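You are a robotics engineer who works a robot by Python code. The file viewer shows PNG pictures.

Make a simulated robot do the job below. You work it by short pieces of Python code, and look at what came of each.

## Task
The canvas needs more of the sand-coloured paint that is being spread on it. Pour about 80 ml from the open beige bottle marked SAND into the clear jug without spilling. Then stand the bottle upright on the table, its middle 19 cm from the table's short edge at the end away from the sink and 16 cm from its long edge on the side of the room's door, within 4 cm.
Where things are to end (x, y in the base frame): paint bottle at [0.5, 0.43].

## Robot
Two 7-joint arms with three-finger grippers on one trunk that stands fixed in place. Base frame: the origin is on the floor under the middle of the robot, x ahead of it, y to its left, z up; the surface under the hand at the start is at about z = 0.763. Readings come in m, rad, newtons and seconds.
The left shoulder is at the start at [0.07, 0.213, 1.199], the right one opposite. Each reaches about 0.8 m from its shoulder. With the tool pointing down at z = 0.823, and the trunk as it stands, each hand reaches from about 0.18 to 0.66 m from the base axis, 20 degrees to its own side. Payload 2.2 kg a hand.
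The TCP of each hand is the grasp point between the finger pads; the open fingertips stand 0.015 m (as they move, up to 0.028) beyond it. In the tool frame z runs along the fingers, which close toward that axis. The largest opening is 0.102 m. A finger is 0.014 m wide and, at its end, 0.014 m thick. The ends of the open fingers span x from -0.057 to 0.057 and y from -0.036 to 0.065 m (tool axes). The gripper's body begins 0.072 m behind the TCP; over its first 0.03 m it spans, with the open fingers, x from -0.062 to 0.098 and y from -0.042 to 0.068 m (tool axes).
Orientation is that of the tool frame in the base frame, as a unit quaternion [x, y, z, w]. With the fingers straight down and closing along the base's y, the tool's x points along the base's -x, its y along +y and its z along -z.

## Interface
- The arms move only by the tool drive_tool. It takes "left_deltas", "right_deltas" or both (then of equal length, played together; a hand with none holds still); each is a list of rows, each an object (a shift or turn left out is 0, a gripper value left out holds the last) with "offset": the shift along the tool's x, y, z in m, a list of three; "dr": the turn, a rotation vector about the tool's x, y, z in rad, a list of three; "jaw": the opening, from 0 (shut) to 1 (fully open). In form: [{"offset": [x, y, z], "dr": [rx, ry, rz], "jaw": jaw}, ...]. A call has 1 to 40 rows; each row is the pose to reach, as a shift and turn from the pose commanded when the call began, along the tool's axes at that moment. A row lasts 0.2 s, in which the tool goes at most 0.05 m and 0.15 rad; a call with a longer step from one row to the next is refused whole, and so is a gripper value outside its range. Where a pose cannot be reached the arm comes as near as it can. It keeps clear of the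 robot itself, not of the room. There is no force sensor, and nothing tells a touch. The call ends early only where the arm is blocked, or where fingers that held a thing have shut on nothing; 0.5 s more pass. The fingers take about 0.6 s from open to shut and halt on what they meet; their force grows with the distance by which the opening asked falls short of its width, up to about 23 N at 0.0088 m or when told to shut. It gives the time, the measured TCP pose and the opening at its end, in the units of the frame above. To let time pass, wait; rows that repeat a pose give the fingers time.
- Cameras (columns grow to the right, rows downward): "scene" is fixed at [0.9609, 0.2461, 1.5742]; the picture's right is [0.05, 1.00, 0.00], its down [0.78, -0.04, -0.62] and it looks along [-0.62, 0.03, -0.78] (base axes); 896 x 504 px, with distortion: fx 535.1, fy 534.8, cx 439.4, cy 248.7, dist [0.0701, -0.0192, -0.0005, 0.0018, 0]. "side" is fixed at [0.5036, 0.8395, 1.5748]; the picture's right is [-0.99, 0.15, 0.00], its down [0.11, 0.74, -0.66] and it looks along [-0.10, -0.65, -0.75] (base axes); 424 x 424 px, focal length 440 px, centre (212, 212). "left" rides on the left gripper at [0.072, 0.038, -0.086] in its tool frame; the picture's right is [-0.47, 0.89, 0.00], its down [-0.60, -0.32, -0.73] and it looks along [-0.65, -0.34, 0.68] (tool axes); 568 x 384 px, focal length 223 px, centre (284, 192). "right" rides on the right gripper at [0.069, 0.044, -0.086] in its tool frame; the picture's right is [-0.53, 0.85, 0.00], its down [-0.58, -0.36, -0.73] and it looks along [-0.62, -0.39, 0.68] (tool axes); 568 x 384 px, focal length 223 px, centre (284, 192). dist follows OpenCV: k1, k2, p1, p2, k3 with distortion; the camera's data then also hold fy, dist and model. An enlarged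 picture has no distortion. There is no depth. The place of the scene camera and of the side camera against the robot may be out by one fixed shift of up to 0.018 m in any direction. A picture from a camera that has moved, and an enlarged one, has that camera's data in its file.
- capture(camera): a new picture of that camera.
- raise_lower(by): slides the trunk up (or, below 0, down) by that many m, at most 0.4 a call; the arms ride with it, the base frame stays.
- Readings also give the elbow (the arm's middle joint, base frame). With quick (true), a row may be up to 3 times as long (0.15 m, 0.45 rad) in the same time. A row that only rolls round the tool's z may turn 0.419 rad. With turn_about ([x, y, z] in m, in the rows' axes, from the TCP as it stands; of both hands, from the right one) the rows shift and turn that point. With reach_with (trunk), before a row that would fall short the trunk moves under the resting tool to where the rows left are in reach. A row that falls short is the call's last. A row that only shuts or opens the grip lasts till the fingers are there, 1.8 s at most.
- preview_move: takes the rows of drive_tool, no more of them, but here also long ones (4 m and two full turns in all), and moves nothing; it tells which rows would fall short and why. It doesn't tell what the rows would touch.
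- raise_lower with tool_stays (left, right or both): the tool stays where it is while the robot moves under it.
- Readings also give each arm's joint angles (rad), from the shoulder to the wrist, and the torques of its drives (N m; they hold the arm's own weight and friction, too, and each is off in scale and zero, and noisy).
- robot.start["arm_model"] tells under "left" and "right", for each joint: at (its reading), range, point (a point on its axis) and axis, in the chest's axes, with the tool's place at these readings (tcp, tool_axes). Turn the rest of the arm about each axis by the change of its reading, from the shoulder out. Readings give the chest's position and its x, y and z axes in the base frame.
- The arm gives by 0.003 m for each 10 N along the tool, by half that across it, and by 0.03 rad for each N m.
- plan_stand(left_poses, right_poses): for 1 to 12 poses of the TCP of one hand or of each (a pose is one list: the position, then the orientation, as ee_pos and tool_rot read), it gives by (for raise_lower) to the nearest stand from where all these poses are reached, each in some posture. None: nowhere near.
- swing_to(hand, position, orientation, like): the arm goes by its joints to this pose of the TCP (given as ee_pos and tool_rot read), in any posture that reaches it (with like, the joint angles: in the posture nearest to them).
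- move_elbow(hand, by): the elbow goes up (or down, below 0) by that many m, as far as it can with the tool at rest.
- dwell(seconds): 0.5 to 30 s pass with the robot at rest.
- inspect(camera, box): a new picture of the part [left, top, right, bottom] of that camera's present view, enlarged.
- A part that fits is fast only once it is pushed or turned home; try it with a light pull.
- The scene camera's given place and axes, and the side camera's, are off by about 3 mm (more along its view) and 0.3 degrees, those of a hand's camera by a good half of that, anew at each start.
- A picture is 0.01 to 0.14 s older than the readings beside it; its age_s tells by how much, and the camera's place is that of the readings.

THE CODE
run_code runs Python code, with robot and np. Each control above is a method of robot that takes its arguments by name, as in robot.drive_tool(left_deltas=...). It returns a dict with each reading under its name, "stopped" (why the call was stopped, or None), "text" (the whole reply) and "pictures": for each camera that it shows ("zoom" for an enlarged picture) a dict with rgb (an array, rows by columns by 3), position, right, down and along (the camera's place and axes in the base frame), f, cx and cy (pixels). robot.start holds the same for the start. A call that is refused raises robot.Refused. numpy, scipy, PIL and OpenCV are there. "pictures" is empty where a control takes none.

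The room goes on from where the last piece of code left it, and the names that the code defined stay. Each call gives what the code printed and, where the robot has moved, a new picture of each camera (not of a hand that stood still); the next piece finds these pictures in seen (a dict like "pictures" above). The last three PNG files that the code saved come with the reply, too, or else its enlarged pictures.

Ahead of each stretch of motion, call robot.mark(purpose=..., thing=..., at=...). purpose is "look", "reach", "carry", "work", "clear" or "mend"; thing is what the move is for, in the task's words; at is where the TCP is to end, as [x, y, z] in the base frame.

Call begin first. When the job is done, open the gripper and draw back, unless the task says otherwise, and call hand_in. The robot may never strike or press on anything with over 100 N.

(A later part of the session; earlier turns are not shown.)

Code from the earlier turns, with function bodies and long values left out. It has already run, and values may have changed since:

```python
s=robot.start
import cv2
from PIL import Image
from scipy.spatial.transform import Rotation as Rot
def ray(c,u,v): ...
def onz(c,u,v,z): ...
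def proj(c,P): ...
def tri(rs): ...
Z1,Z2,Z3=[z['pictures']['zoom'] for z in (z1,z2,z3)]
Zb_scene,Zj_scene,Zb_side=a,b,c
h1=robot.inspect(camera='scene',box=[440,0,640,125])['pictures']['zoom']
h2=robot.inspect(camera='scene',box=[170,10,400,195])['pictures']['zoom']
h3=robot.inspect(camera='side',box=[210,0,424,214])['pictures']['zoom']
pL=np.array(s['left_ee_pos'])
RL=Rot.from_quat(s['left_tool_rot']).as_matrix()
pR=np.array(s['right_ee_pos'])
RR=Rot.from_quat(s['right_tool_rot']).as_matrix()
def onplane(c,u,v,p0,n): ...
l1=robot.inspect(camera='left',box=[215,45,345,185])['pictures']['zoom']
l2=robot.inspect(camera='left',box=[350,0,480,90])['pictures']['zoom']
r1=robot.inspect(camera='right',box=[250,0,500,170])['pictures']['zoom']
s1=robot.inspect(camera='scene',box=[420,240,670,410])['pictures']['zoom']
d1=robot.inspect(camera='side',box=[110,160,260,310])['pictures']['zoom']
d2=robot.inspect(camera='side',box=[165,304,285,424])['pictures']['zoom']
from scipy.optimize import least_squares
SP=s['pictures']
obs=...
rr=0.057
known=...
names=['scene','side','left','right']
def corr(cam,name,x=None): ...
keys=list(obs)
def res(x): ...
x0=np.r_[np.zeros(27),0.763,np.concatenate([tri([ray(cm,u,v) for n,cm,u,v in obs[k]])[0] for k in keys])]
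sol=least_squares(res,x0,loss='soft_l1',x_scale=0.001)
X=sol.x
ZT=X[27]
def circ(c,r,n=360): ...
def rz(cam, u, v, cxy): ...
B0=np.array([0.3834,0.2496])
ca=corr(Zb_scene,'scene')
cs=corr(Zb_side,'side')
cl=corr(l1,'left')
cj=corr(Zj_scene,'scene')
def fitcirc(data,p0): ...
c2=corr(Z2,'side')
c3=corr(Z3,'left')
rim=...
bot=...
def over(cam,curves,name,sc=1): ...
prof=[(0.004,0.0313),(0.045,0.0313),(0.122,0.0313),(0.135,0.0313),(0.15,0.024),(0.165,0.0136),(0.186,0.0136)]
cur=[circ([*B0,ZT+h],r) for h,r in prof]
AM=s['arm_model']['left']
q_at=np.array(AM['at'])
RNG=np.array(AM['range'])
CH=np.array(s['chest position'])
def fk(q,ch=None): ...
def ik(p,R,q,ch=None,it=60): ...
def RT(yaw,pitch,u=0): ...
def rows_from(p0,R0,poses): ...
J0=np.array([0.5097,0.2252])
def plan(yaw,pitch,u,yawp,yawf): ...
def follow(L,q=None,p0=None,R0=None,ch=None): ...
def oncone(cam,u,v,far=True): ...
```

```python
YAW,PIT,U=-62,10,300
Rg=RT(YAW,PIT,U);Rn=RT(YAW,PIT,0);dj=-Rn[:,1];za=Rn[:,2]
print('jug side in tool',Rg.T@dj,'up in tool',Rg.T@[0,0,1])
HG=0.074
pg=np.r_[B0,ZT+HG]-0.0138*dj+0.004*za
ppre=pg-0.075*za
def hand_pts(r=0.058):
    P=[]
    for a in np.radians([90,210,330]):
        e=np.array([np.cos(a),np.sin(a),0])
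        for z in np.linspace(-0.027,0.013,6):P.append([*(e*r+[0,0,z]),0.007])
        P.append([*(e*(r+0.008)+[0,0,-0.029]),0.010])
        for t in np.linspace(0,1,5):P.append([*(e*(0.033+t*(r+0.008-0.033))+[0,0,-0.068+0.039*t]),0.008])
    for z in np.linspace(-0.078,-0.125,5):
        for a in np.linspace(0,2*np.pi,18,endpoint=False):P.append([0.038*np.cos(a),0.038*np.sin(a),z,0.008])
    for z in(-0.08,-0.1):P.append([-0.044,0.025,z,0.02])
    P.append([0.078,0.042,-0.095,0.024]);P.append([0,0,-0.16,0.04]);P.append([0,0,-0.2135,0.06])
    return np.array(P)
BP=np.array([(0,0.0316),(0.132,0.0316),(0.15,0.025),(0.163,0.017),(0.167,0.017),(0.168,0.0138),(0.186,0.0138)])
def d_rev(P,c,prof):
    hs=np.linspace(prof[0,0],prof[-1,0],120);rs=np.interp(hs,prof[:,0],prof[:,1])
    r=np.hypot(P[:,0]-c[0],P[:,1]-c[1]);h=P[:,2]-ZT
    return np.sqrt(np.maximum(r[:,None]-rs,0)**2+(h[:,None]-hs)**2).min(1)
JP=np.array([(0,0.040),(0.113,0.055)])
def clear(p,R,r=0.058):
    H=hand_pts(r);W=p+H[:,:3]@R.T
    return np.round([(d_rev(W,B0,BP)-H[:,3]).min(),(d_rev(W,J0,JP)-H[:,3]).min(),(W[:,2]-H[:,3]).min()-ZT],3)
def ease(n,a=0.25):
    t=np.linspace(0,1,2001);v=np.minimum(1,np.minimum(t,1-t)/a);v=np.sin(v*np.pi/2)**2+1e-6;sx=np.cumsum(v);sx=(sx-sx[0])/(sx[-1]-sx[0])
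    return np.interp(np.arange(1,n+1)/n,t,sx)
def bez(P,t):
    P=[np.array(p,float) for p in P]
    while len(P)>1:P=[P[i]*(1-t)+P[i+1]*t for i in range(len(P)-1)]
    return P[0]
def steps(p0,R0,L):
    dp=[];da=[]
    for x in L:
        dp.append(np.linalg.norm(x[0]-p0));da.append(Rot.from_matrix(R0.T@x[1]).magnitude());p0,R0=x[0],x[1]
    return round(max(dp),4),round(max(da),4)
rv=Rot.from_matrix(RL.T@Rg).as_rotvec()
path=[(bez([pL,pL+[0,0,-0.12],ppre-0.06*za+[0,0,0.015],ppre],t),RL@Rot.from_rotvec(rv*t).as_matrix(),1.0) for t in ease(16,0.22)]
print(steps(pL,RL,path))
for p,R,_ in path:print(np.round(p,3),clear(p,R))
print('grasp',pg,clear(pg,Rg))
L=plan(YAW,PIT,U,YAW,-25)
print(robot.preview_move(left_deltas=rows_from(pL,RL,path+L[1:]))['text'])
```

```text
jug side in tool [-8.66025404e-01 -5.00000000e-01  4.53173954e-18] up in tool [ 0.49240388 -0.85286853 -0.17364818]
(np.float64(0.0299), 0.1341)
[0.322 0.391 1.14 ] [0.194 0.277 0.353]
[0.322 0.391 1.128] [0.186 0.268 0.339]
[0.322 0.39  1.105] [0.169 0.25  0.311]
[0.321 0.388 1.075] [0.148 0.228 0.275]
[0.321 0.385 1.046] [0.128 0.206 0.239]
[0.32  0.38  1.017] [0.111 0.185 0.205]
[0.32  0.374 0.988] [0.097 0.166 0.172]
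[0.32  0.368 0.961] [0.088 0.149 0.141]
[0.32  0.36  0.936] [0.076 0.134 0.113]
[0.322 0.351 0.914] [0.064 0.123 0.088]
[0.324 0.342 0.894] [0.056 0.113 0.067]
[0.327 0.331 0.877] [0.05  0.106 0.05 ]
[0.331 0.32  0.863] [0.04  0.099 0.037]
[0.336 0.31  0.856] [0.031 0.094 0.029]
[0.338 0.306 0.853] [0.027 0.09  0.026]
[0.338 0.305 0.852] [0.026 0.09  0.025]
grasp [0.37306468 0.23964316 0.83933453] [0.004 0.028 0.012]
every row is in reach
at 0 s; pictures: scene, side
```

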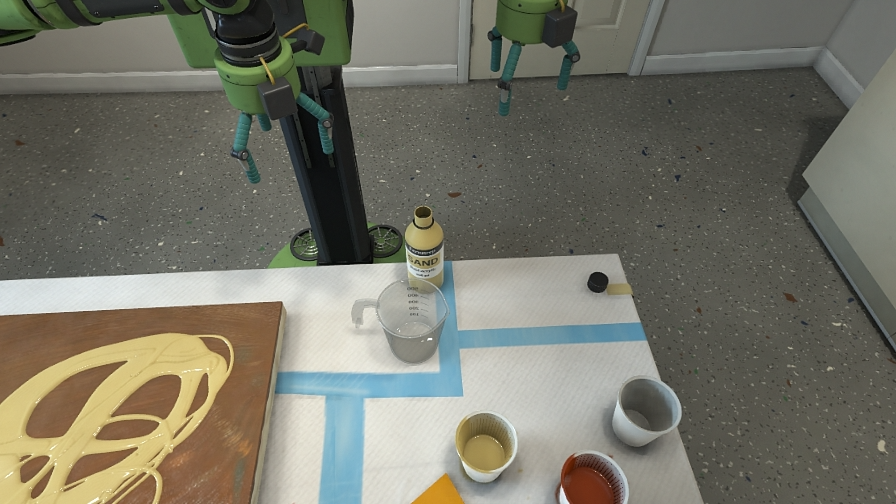

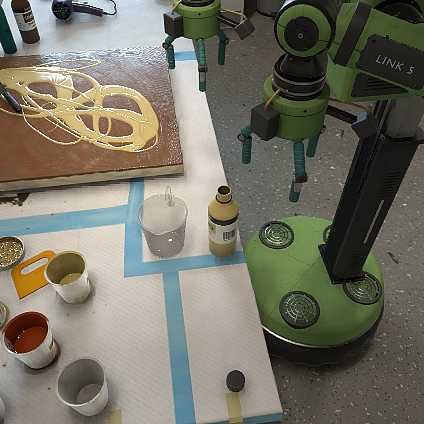

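```python
CMD=[pL.copy(),RL.copy()];LOG=[]
def drive(L,show=True):
    r=robot.drive_tool(left_deltas=rows_from(CMD[0],CMD[1],L))
    CMD[0],CMD[1]=np.array(L[-1][0]),np.array(L[-1][1]);LOG.append(r)
    if show:
        print(r['text'])
        print('err',np.round(np.array(r['left_ee_pos'])-CMD[0],4),np.round(Rot.from_matrix(Rot.from_quat(r['left_tool_rot']).as_matrix()@CMD[1].T).as_rotvec(),4))
    return r
robot.mark(purpose='reach',thing='paint bottle marked SAND',at=[float(v) for v in pg])
r=drive(path)
print(r['pictures'].keys())
```

```text
t: 5.2
left_ee_pos: [0.3383, 0.3035, 0.8528]
left_tool_rot: [-0.374, 0.668, -0.643, -0.011]
left_width: 0.1001
left_joint angles: [-0.431, 0.562, 0.407, 1.588, 2.094, -1.389, 0.374]
left_joint torques: [1.74, 8.09, 5.14, 4.66, 1.17, -0.04, 0.12]
left_elbow: [-0.0117, 0.3863, 0.9635]
right_ee_pos: [0.4067, 0.0706, 1.1192]
right_tool_rot: [-0.001, 1.0, 0.0, 0.001]
right_width: 0.0997
right_joint angles: [1.857, 0.056, -1.463, 1.518, -1.29, 1.705, -1.644]
right_joint torques: [13.46, 3.11, 4.06, -1.9, -0.15, 0.0, -0.16]
right_elbow: [0.3595, -0.2014, 1.2871]
left joints allow a turn about the tool's z of: [3.491, -3.142]
trunk travel left (down, up): [-0.736, 0.204]
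chest position: [0.0013, 0.0004, 1.198]
chest axes: [[1.0, 0.0, 0.0], [0.0, 1.0, 0.0], [0.0, 0.0, 1.0]]
err [-0.0001 -0.0014  0.0004] [-0.0028  0.0029  0.0053]
dict_keys([])
at 5 s; pictures: scene, left, side
```

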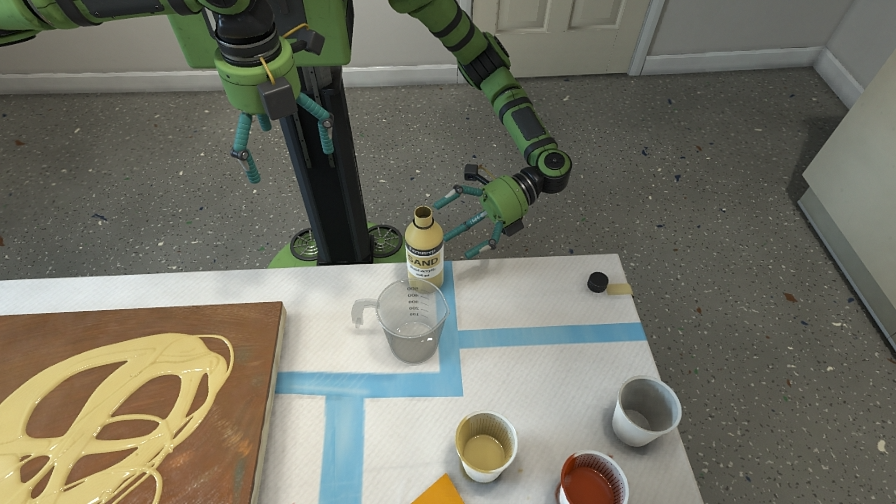

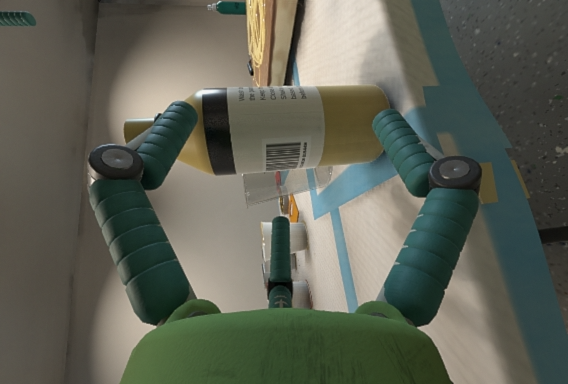

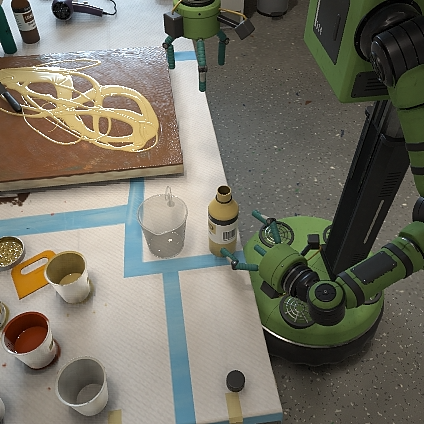

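```python
def pose(r):return np.array(r['left_ee_pos']),Rot.from_quat(r['left_tool_rot']).as_matrix()
def fing(p,R,r=0.057,tip=0.015):
    out=[]
    for a in np.radians([90,210,330]):
        e=np.array([np.cos(a),np.sin(a),0])
        out.append(p+np.array([e*r+[0,0,z] for z in np.linspace(-0.027,tip,120)])@R.T)
        out.append(p+circ(e*r+[0,0,tip],0.007,120)@R.T)
    return out
pm,Rm=pose(r)
A=robot.inspect(camera='scene',box=[380,170,560,295])['pictures']['zoom']
Bz=robot.inspect(camera='side',box=[200,180,300,280])['pictures']['zoom']
C=robot.capture(camera='left')['pictures']['left']
over(corr(A,'scene'),cur+fing(pm,Rm),'o1.png');over(corr(Bz,'side'),cur+fing(pm,Rm),'o2.png',2);over(C,cur+fing(pm,Rm),'o3.png',2)
```

```text
at 5 s; pictures: o1.png, o2.png, o3.png
```

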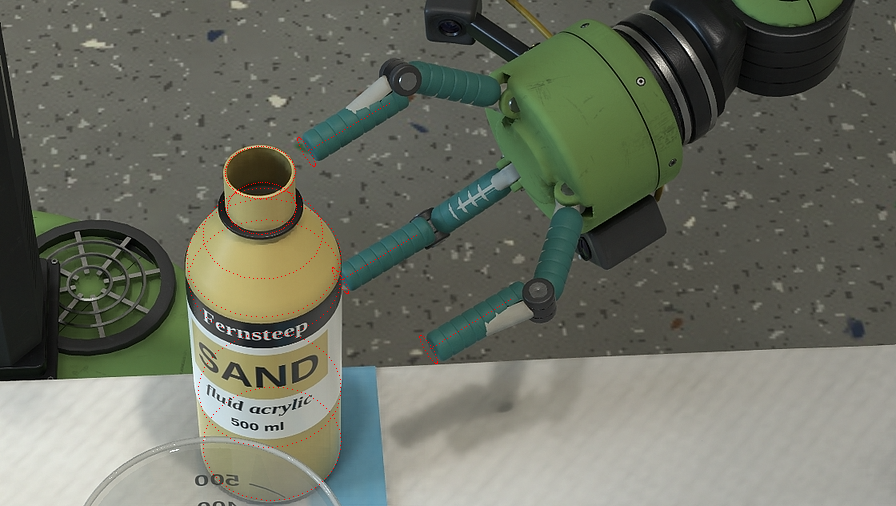

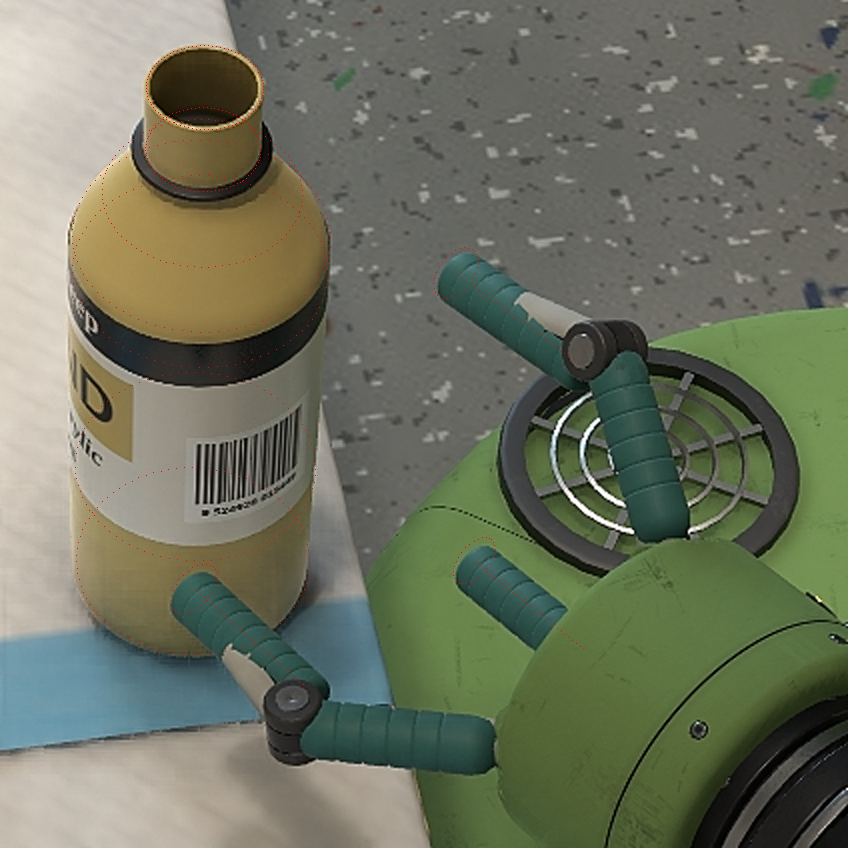

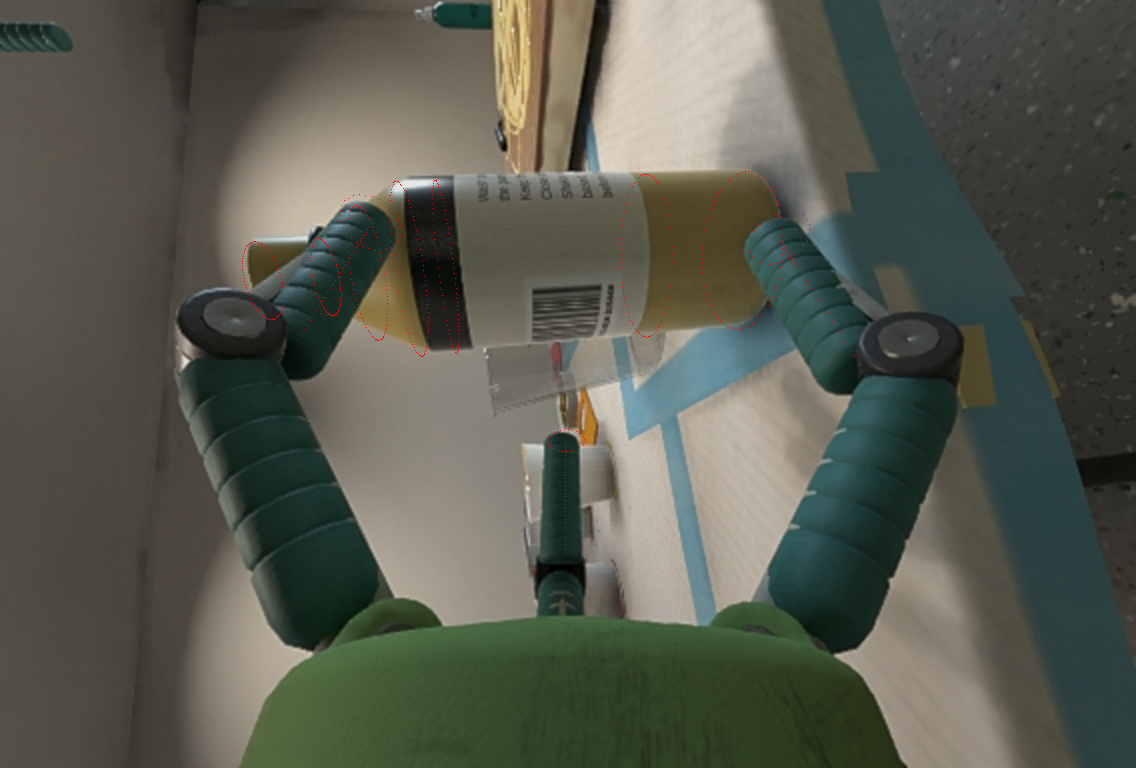

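```python
pg=np.r_[B0,ZT+HG]-0.0138*dj+0.004*za
robot.mark(purpose='reach',thing='paint bottle marked SAND',at=[float(v) for v in pg])
L=[(ppre+(pg-ppre)*t,Rg) for t in ease(6,0.4)]+[(pg,Rg,0.65)]
r=drive(L)
pm,Rm=pose(r)
A=robot.inspect(camera='scene',box=[350,185,530,310])['pictures']['zoom']
Bz=robot.inspect(camera='side',box=[190,175,290,275])['pictures']['zoom']
C=robot.capture(camera='left')['pictures']['left']
over(corr(A,'scene'),cur,'o1.png');over(corr(Bz,'side'),cur,'o2.png',2)
C_grasp=C;r_grasp=r
```

```text
t: 7.3
left_ee_pos: [0.3725, 0.2402, 0.8391]
left_tool_rot: [-0.373, 0.668, -0.644, -0.01]
left_width: 0.0846
left_joint angles: [-0.342, 0.496, 0.241, 1.649, 1.99, -1.234, 0.422]
left_joint torques: [3.28, 6.38, 4.25, 4.85, 1.07, -0.09, 0.09]
left_elbow: [0.0118, 0.3639, 0.9447]
right_ee_pos: [0.4067, 0.0705, 1.1192]
right_tool_rot: [-0.001, 1.0, 0.0, 0.001]
right_width: 0.0997
right_joint angles: [1.855, 0.058, -1.463, 1.52, -1.292, 1.703, -1.644]
right_joint torques: [13.74, 3.2, 4.37, -1.73, -0.13, -0.03, -0.14]
right_elbow: [0.3595, -0.2014, 1.2871]
left joints allow a turn about the tool's z of: [3.491, -3.142]
trunk travel left (down, up): [-0.736, 0.204]
chest position: [-0.0005, -0.0001, 1.1992]
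chest axes: [[1.0, 0.0, 0.0001], [0.0, 1.0, 0.0], [-0.0001, 0.0, 1.0]]
err [-0.0006  0.0006 -0.0002] [-0.0034 -0.0005  0.0052]
at 7 s; pictures: scene, left, side, o1.png, o2.png
```

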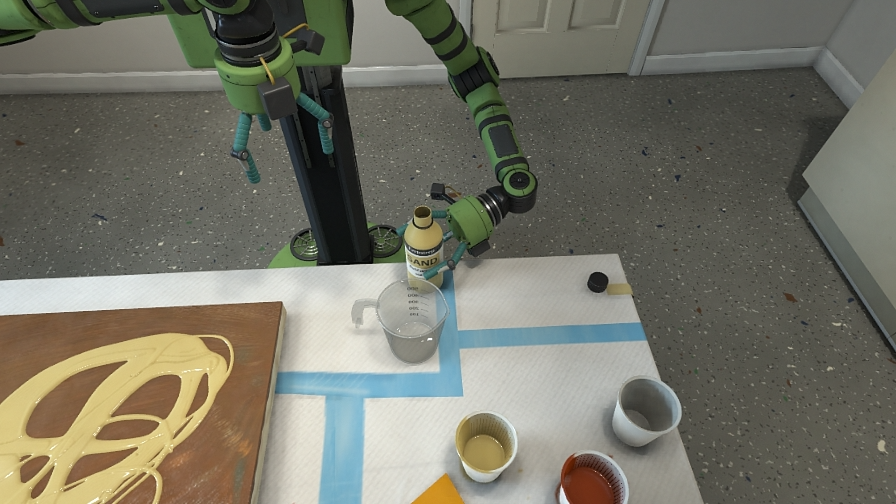

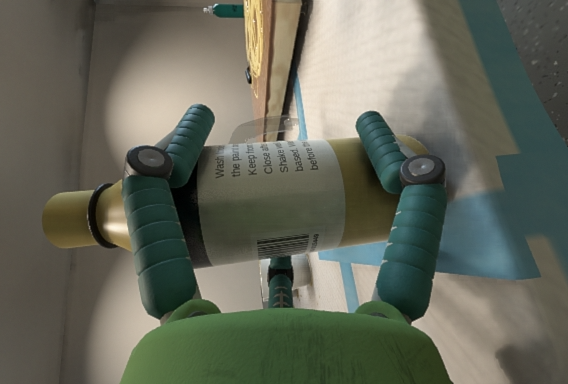

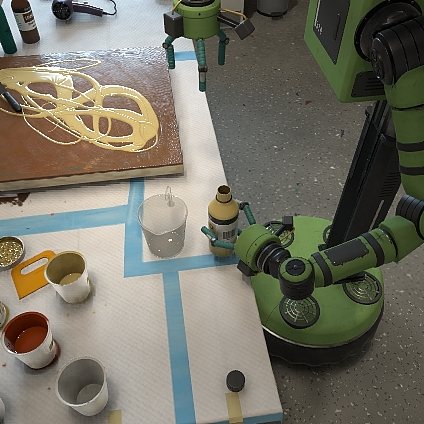

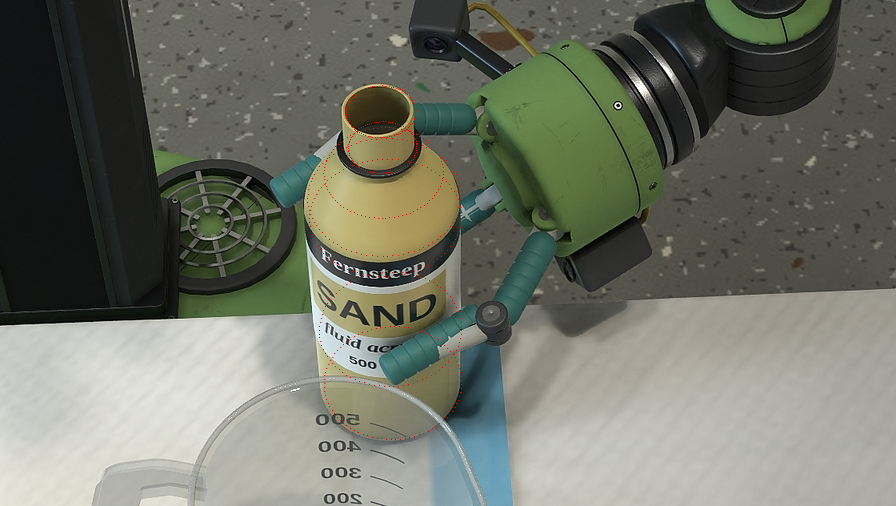

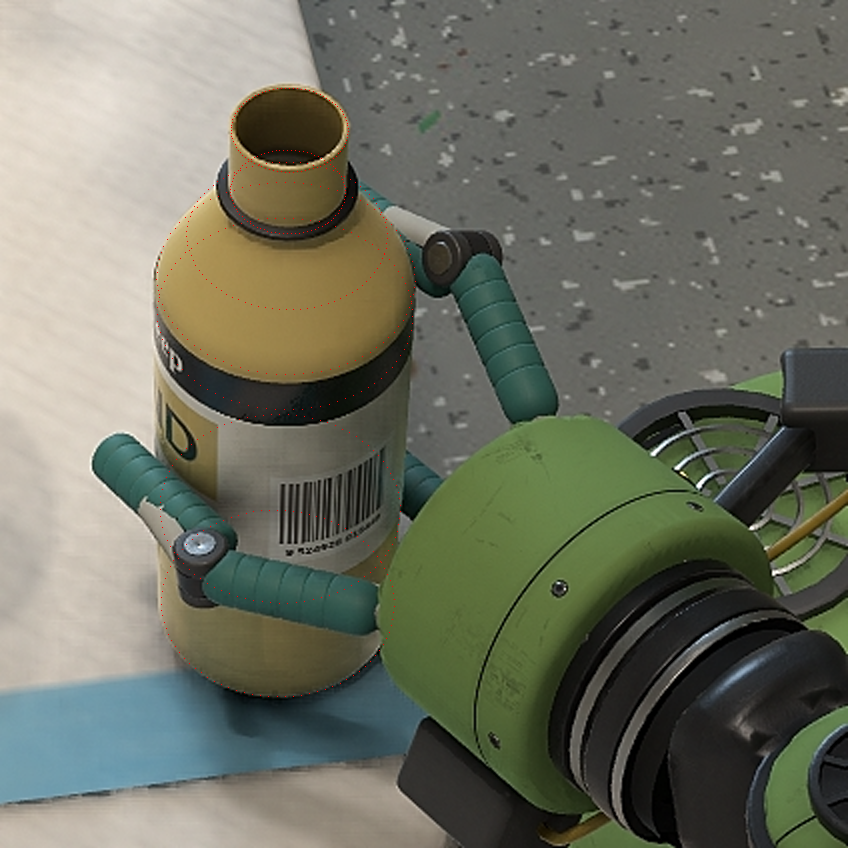

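```python
Bc=np.r_[B0,ZT]-0.0008*dj   # bottle base centre as gripped
lip0=Bc+[0,0,0.186]+0.0135*dj
axp=np.cross([0,0,1],dj)
def Rb(th):return Rot.from_rotvec(axp*np.radians(th)).as_matrix()
def pour_pose(th,lipw):
    R=Rb(th);return lipw+R@(pg-lip0),R@Rg
from scipy.interpolate import PchipInterpolator as PC
_h=PC([40,50,60,70,80,90,110],[0.066,0.053,0.041,0.031,0.024,0.020,0.016])
_a=PC([40,50,60,70,80,90,110],[0.031,0.026,0.022,0.020,0.019,0.018,0.016])
def lipw(th):return np.r_[J0,0.878+float(_h(th))]-float(_a(th))*dj
def PP(th):return pour_pose(th,lipw(th))
hs=np.linspace(0,0.186,94);BS=np.concatenate([circ(Bc+[0,0,h],np.interp(h,BP[:,0],BP[:,1]),48) for h in hs]);BS_t=(BS-pg)@Rg
def bclear(p,R):
    W=p+BS_t@R.T;return np.round([d_rev(W,J0,JP).min(),W[:,2].min()-ZT],4)
g=np.mgrid[-0.031:0.0311:0.001,-0.031:0.0311:0.001,0.0025:0.186:0.001].reshape(3,-1).T
g=g+np.random.default_rng(0).uniform(-.0005,.0005,g.shape)
IP=np.array([(0,0.0305),(0.130,0.0305),(0.14,0.0285),(0.15,0.023),(0.163,0.0127),(0.186,0.0127)])
g=g[np.hypot(g[:,0],g[:,1])<np.interp(g[:,2],IP[:,0],IP[:,1])]
def Vret(th,head=0):
    t=np.radians(th);return (((g[:,2]-0.186)*np.cos(t)-(g[:,0]-0.0127)*np.sin(t))<head).sum()/1000
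for th in range(40,101,5):print(th,Vret(th),Vret(th,0.003),Vret(th,0.006),np.round(PP(th)[0],3),bclear(*PP(th)),clear(*PP(th),r=0.05)[1:])
print('capacity',len(g)/1000)
p40,R40=PP(40)
lift=[(bez([pg,pg+[0,0,0.04],p40-0.012*dj+[0,0,0.002],p40],t),Rb(40*max(0,(t-0.1)/0.9)**1.5)@Rg) for t in ease(13,0.3)]
for p,R in lift:print(np.round(p,3),bclear(p,R),clear(p,R,0.05)[1:])
print(steps(pg,Rg,lift))
print(robot.preview_move(left_deltas=rows_from(pg,Rg,lift+[PP(t) for t in range(50,106,5)]))['text'])
```

```text
40 441.903 443.794 445.317 [0.402 0.164 0.875] [0.0054 0.0239] [0.02 0.05]
45 440.796 442.918 444.648 [0.4   0.162 0.876] [0.0044 0.027 ] [0.026 0.052]
50 437.706 441.638 443.852 [0.397 0.161 0.879] [0.0031 0.0316] [0.032 0.055]
55 431.529 437.529 442.115 [0.396 0.16  0.882] [0.0023 0.0373] [0.037 0.058]
60 421.758 429.818 436.657 [0.394 0.159 0.886] [0.0021 0.0443] [0.042 0.062]
65 407.05 417.697 427.009 [0.393 0.159 0.89 ] [0.0019 0.0527] [0.047 0.064]
70 384.036 398.324 411.209 [0.392 0.158 0.895] [0.002  0.0624] [0.048 0.067]
75 344.807 365.109 383.686 [0.392 0.158 0.902] [0.0025 0.0735] [0.049 0.071]
80 273.644 301.333 328.275 [0.393 0.159 0.909] [0.0035 0.0859] [0.05  0.076]
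85 187.253 216.01 245.296 [0.394 0.159 0.916] [0.0048 0.0995] [0.051 0.083]
90 102.815 129.461 157.648 [0.396 0.16  0.924] [0.0067 0.1139] [0.052 0.09 ]
95 34.408 54.54 78.107 [0.399 0.162 0.933] [0.0089 0.1173] [0.053 0.099]
100 7.697 15.816 27.871 [0.403 0.164 0.941] [0.0111 0.121 ] [0.055 0.107]
capacity 447.305
[0.373 0.24  0.84 ] [0.0427 0.0007] [0.034 0.02 ]
[0.373 0.239 0.844] [0.0425 0.0048] [0.033 0.024]
[0.374 0.236 0.852] [0.0413 0.0125] [0.03  0.032]
[0.376 0.229 0.86 ] [0.038  0.0195] [0.026 0.041]
[0.378 0.218 0.867] [0.0339 0.0237] [0.022 0.049]
[0.382 0.206 0.871] [0.0301 0.0255] [0.019 0.052]
[0.386 0.193 0.874] [0.0266 0.0258] [0.019 0.053]
[0.39  0.181 0.875] [0.0234 0.0252] [0.021 0.053]
[0.394 0.171 0.876] [0.0194 0.0242] [0.019 0.052]
[0.398 0.165 0.875] [0.0142 0.0236] [0.019 0.051]
[0.401 0.163 0.875] [0.0088 0.0236] [0.019 0.05 ]
[0.402 0.164 0.875] [0.0058 0.0238] [0.02 0.05]
[0.402 0.164 0.875] [0.0054 0.0239] [0.02 0.05]
(np.float64(0.0138), 0.1105)
every row is in reach
at 7 s; pictures: scene, side
```

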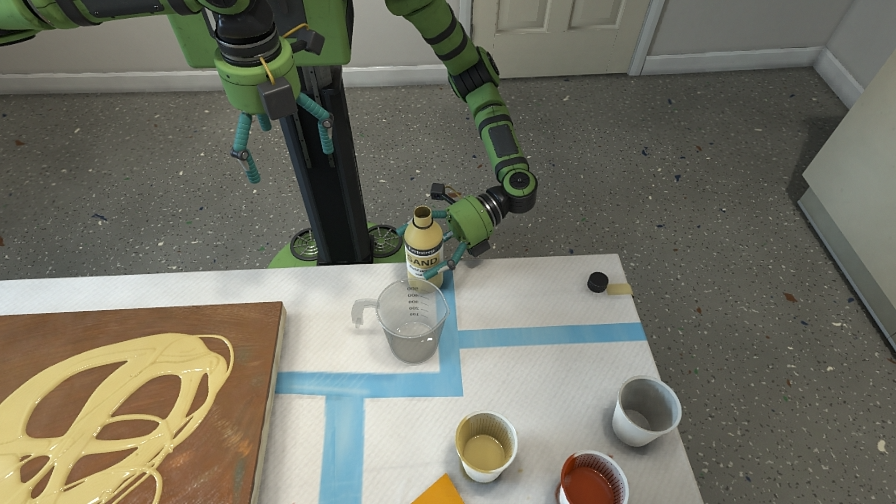

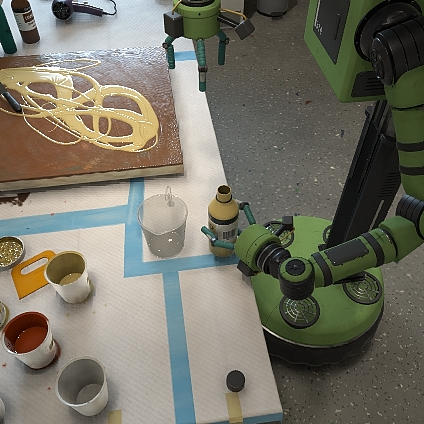

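```python
_h=PC([40,50,60,70,80,90,110],[0.088,0.074,0.060,0.047,0.037,0.030,0.024])
_a=PC([40,50,60,70,80,90,110],[0.036,0.029,0.024,0.020,0.018,0.017,0.016])
for th in range(50,101,10):print(th,np.round(PP(th)[0],3),bclear(*PP(th)))
p50,R50=PP(50)
lift=[(bez([pg,pg+[0,0,0.045],p50-0.010*dj-0.02*za*[1,1,0],p50],t),Rb(50*max(0,(t-0.08)/0.92)**1.4)@Rg) for t in ease(15,0.3)]
mc=min(bclear(p,R)[0] for p,R in lift);print(mc,steps(pg,Rg,lift))
assert mc>0.015
robot.mark(purpose='carry',thing='paint bottle marked SAND, to the clear jug',at=[float(v) for v in p50])
r=drive(lift);TH=50
# bottle in the measured tool frame at the grasp
pgm,Rgm=pose(r_grasp)
cur_t=[(c_-0.0008*dj-pgm)@Rgm for c_ in cur]
lip_t=(lip0-pgm)@Rgm;ax_t=Rgm.T@[0,0,1]
def state(r):
    p,R=pose(r);l=p+R@lip_t
    return dict(t=r['t'],tilt=round(np.degrees(np.arccos((R@ax_t)[2])),2),lip=np.round([(l-np.r_[J0,0])@dj,(l-np.r_[J0,0])@axp,l[2]-0.878],4))
print(state(r))
pm,Rm=pose(r)
BOXS=[330,250,490,370];BOXD=[125,165,225,265]
A=robot.inspect(camera='scene',box=[300,220,490,370])['pictures']['zoom']
Bz=robot.inspect(camera='side',box=[125,135,255,265])['pictures']['zoom']
cw=[pm+c_@Rm.T for c_ in cur_t]
over(corr(A,'scene'),cw,'o1.png');over(corr(Bz,'side'),cw,'o2.png',2)
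```

```text
50 [0.395 0.16  0.9  ] [0.0211 0.0526]
60 [0.392 0.158 0.905] [0.0175 0.0633]
70 [0.392 0.158 0.911] [0.0142 0.0784]
80 [0.394 0.159 0.922] [0.0142 0.0989]
90 [0.397 0.161 0.934] [0.0158 0.1239]
100 [0.403 0.164 0.95 ] [0.0194 0.1295]
0.0211 (np.float64(0.012), 0.1131)
t: 10.7
left_ee_pos: [0.3941, 0.1603, 0.8987]
left_tool_rot: [0.574, -0.475, 0.578, 0.332]
left_width: 0.0846
left_joint angles: [-0.223, 0.606, -0.007, 1.829, 2.037, -1.063, 1.449]
left_joint torques: [6.13, 5.75, 4.85, 5.83, 1.39, 0.21, 0.16]
left_elbow: [0.0422, 0.3856, 0.9512]
right_ee_pos: [0.4069, 0.0706, 1.1192]
right_tool_rot: [-0.001, 1.0, 0.0, 0.001]
right_width: 0.0997
right_joint angles: [1.855, 0.058, -1.463, 1.52, -1.292, 1.703, -1.644]
right_joint torques: [13.44, 3.45, 4.25, -1.72, -0.16, 0.01, -0.17]
right_elbow: [0.3595, -0.2014, 1.2871]
left joints allow a turn about the tool's z of: [4.538, -2.094]
trunk travel left (down, up): [-0.736, 0.204]
chest position: [-0.0002, 0.0, 1.1992]
chest axes: [[1.0, 0.0, -0.0002], [0.0, 1.0, -0.0001], [0.0002, 0.0001, 1.0]]
err [-0.0006  0.0007 -0.0012] [ 0.0003 -0.003   0.0034]
{'t': 10.7, 'tilt': np.float64(49.77), 'lip': array([-0.029 ,  0.0001,  0.0732])}
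at 12 s; pictures: scene, left, side, o1.png, o2.png
```

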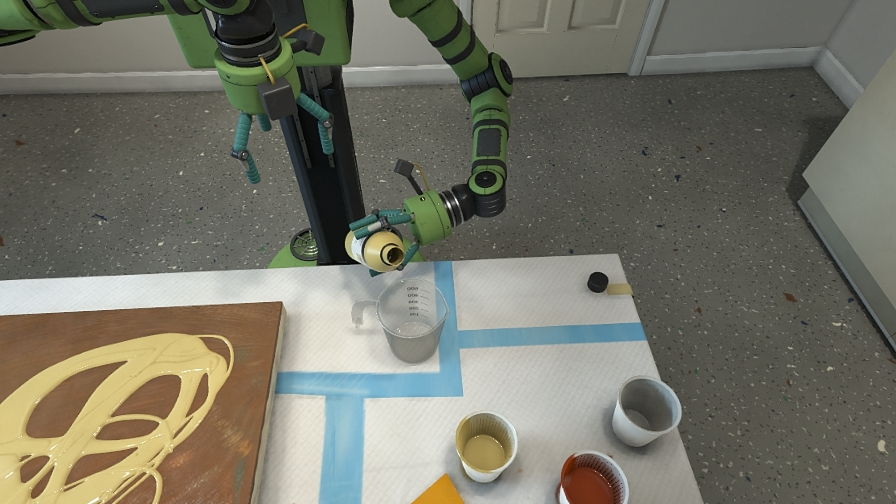

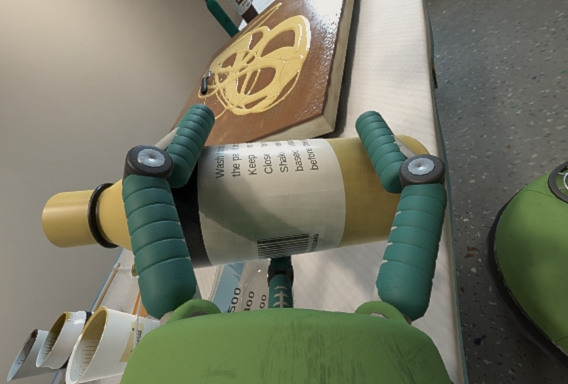

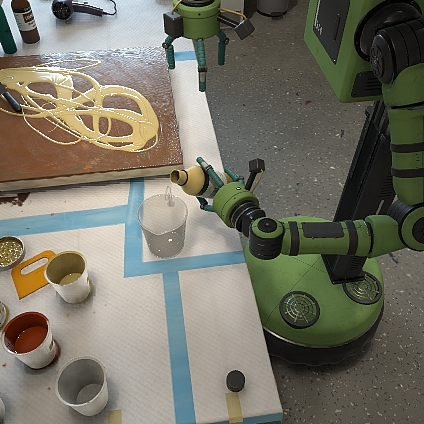

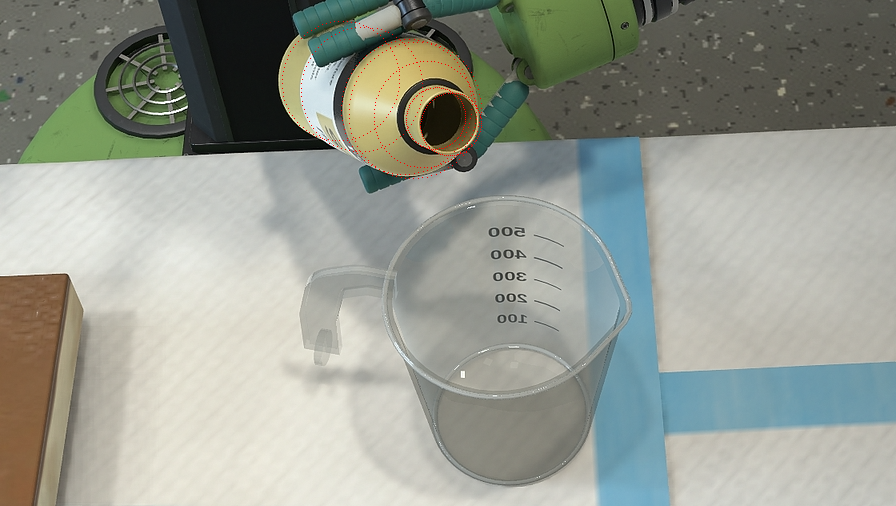

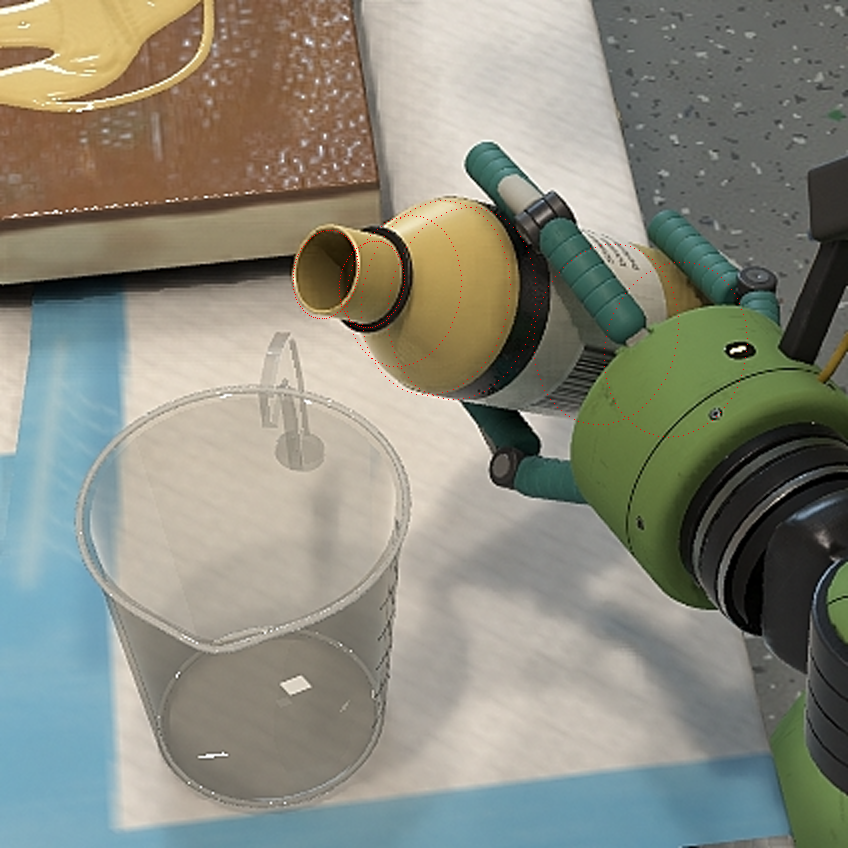

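```python
M=robot.inspect(camera='scene',box=[330,225,470,305])
print(M['text'][:300])
m=M['pictures']['zoom'];u,v=proj(corr(m,'scene'),pm+Rm@((Bc+[0,0,0.186]-pgm)@Rgm))[0].astype(int)
cr=m['rgb'][v-80:v+80,u-80:u+80]
Image.fromarray(cv2.resize(np.hstack([cr,(255*(cr/255.)**0.45).astype(np.uint8)]),None,fx=3,fy=3,interpolation=cv2.INTER_CUBIC)).save('o1.png')
for rr_ in (s,LOG[0],LOG[1],LOG[2]):
    q=np.array(rr_['left_joint angles']);P,R,pts,axs=fk(q)
    com=P+R@((Bc+[0,0,0.055]-pgm)@Rgm);hc=P+R@[0,0,-0.125]
    print(np.round(rr_['left_joint torques'],2),'bottle/kg',np.round(9.81*np.cross(axs,com-pts)[:,2],2),'hand/kg',np.round(9.81*np.cross(axs,hc-pts)[:,2],2))
```

```text
6.32 times; it has an f, cx and cy of its own
[ 5.06 10.8   7.14 -2.21 -0.12  0.08  0.07] bottle/kg [ 2.67  1.76  2.71 -1.11 -0.17  0.14 -0.  ] hand/kg [ 2.47  1.67  2.51 -1.08 -0.    0.    0.  ]
[ 1.74  8.09  5.14  4.66  1.17 -0.04  0.12] bottle/kg [ 2.73  0.89  1.8   2.63  1.96 -0.29 -0.13] hand/kg [ 2.06  1.78  1.79  2.26  0.83 -0.13  0.  ]
[ 3.28  6.38  4.25  4.85  1.07 -0.09  0.09] bottle/kg [ 3.07  0.33  1.56  3.06  1.87 -0.19 -0.13] hand/kg [ 2.4   1.24  1.53  2.55  0.8  -0.09  0.  ]
[6.13 5.75 4.85 5.83 1.39 0.21 0.16] bottle/kg [ 3.13 -0.51  1.69  3.08  1.82  0.09  0.05] hand/kg [2.76 0.6  1.68 2.63 0.75 0.04 0.  ]
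at 15 s; pictures: o1.png
```

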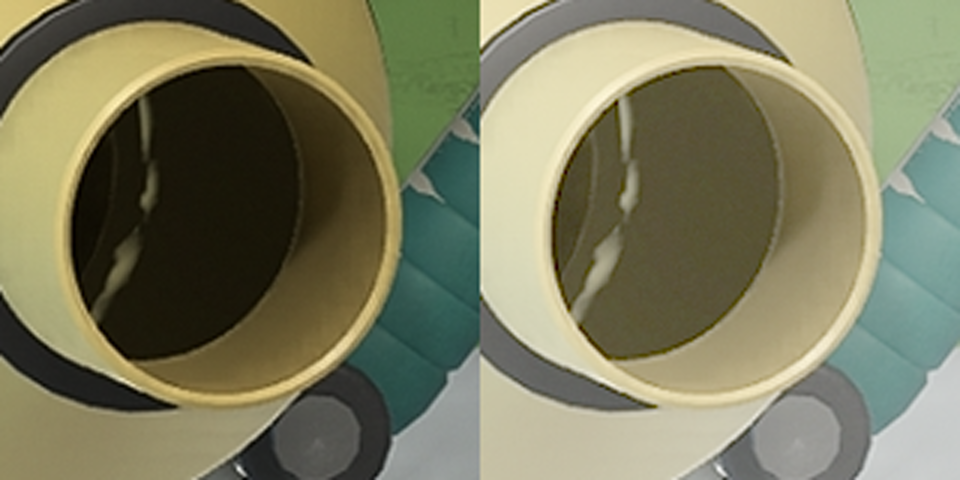

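```python
mc_=corr(m,'scene')
def inwall(cam,uu,vv,pm,Rm):
    o,d=ray(cam,uu,vv);ts=np.linspace(0.7,1.1,4001);P=o+ts[:,None]*d
    Pb=(((P-pm)@Rm)@Rgm.T+pgm)-Bc
    ins=(Pb[:,2]<0.16)&(Pb[:,2]>0.002)&(np.hypot(Pb[:,0],Pb[:,1])<np.interp(Pb[:,2],IP[:,0],IP[:,1]))
    i=np.where(ins)[0][-1];return P[i],Pb[i]
lz=(pm+Rm@lip_t)[2]
for x,y in[(143,105),(148,150),(150,200),(128,255),(98,315),(110,125),(115,190),(90,260)]:
    P,Pb=inwall(mc_,u-80+x/3,v-80+y/3,pm,Rm);print((x,y),np.round(P,4),np.round(Pb[2],4),'V',Vret(50,P[2]-lz))
```

```text
(143, 105) [0.392  0.1928 0.873 ] 0.0667 V 138.042
(148, 150) [0.3971 0.1932 0.873 ] 0.0703 V 138.07
(150, 200) [0.4031 0.1935 0.8735] 0.0748 V 140.33
(128, 255) [0.4076 0.1914 0.8716] 0.0758 V 131.504
(98, 315) [0.4136 0.1888 0.8711] 0.0786 V 129.117
(110, 125) [0.3885 0.1893 0.866 ] 0.0585 V 105.988
(115, 190) [0.3967 0.1899 0.8671] 0.065 V 110.999
(90, 260) [0.4033 0.1876 0.8656] 0.0677 V 104.273
at 15 s; pictures: none, as the robot has not moved
```

```python
BOXS=[325,258,485,368]
REF=robot.inspect(camera='scene',box=BOXS)['pictures']['zoom'];cS=corr(REF,'scene')
def tilt_to(th,n=None,show=False):
    global TH
    n=n or max(1,int(np.ceil(abs(th-TH)/2.5)))
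    ts=ease(n,0.35) if n>2 else np.arange(1,n+1)/n
    r=drive([PP(TH+(th-TH)*t) for t in ts],show);TH=th
    if r['stopped']:print('STOPPED',r['stopped'])
    return r
def yellow(im):
    f=im.astype(float);return (f[...,0]-f[...,2])/(f[...,0]+f[...,2]+1)
def look():
    z=robot.inspect(camera='scene',box=BOXS);return z['pictures']['zoom'],z
robot.mark(purpose='work',thing='pour about 80 ml of SAND paint into the clear jug',at=[float(v) for v in PP(88)[0]])
r=tilt_to(72,9);print(state(r))
im,z=look();print({k:v for k,v in z.items() if k!='pictures'})
Image.fromarray(im['rgb']).save('o1.png')
def mouthcrop(m,r,name,w=70):
    pm,Rm=pose(r);u,v=proj(corr(m,'scene'),pm+Rm@((Bc+[0,0,0.186]-pgm)@Rgm))[0].astype(int)
    cr=m['rgb'][max(0,v-w):v+w,u-w:u+w]
    Image.fromarray(cv2.resize(np.hstack([cr,(255*(cr/255.)**0.45).astype(np.uint8)]),None,fx=3,fy=3,interpolation=cv2.INTER_CUBIC)).save(name)
    return u-w,max(0,v-w)
print(mouthcrop(im,r,'o2.png'))
```

```text
{'t': 20.0, 'tilt': np.float64(72.15), 'lip': array([-0.0195, -0.001 ,  0.0437])}
{'stopped': None, 'text': '4.61 times; it has an f, cx and cy of its own', '4.61 times; it has an f, cx and cy of its own': ''}
(np.int64(360), np.int64(6))
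at 21 s; pictures: scene, left, side, o1.png, o2.png
```

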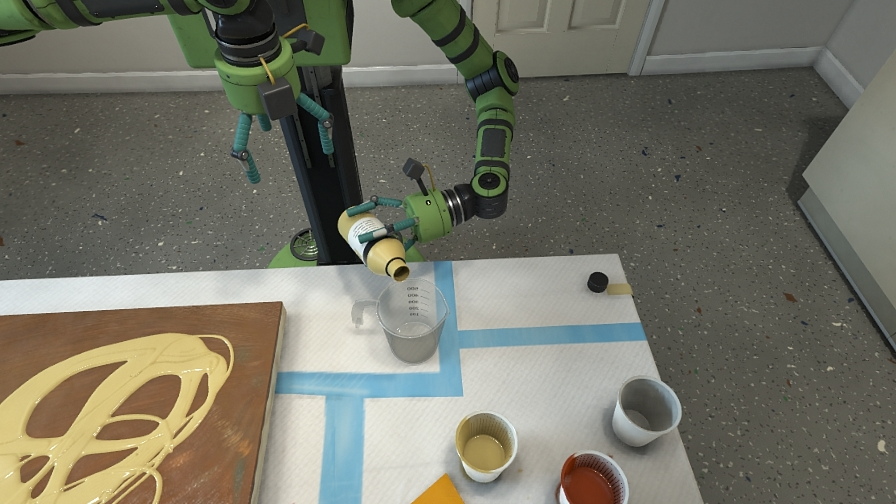

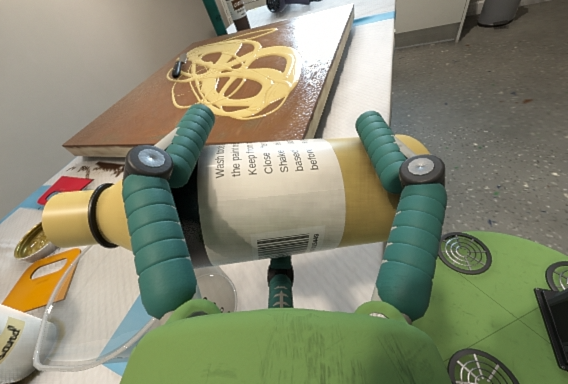

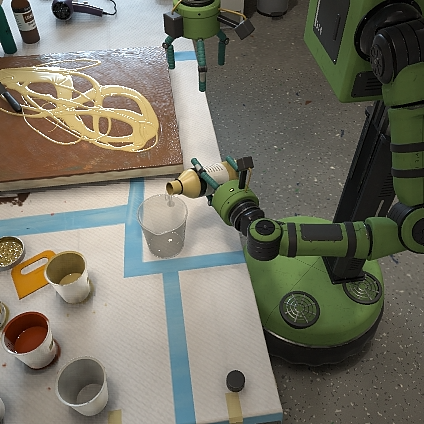

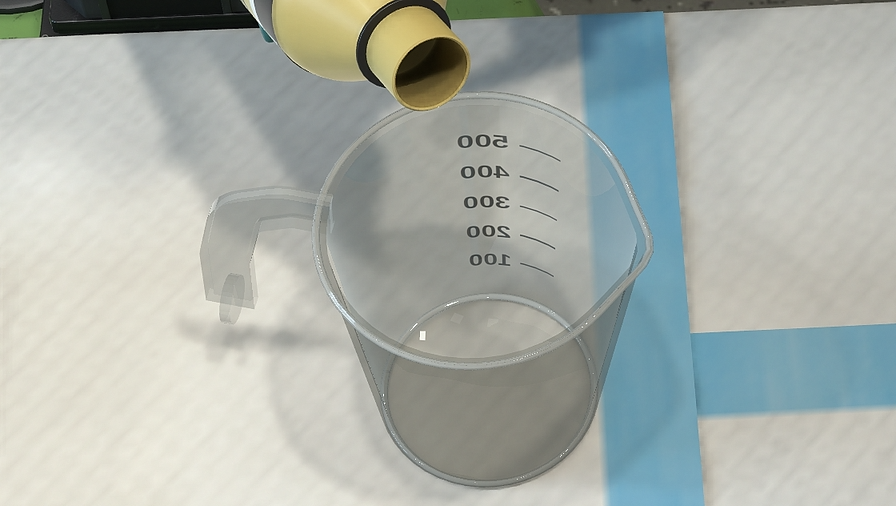

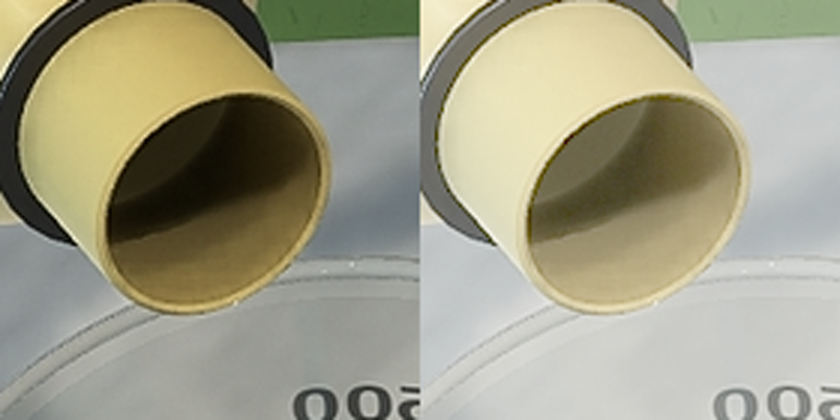

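```python
Y0=cv2.GaussianBlur(yellow(im['rgb']),(0,0),1.0);EMPTY=im
ROI=np.zeros(Y0.shape,bool);ROI[200:500,350:630]=True
def pmask(im):return (cv2.GaussianBlur(yellow(im['rgb']),(0,0),1.0)-Y0>0.09)&ROI
FR=[]
for th in (77,80,82.5,85,87.5,90):
    r=tilt_to(th,3 if th==77 else 2)
    im,z=look();n=int(pmask(im).sum());FR.append((r,im))
    print(th,state(r),n)
    if n>60:break
Image.fromarray(im['rgb']).save('o1.png');mouthcrop(im,r,'o2.png')
```

```text
77 {'t': 22.7, 'tilt': np.float64(76.91), 'lip': array([-0.0175, -0.0017,  0.0382])} 0
80 {'t': 24.0, 'tilt': np.float64(79.74), 'lip': array([-0.0167, -0.0019,  0.0369])} 0
82.5 {'t': 25.4, 'tilt': np.float64(82.47), 'lip': array([-0.0174, -0.0013,  0.0345])} 0
85 {'t': 26.8, 'tilt': np.float64(84.66), 'lip': array([-0.0172, -0.001 ,  0.0338])} 0
87.5 {'t': 28.2, 'tilt': np.float64(87.26), 'lip': array([-0.0181, -0.0023,  0.0303])} 0
90 {'t': 29.6, 'tilt': np.float64(89.73), 'lip': array([-0.0167, -0.0005,  0.0301])} 0
at 30 s; pictures: scene, left, side, o1.png, o2.png
```

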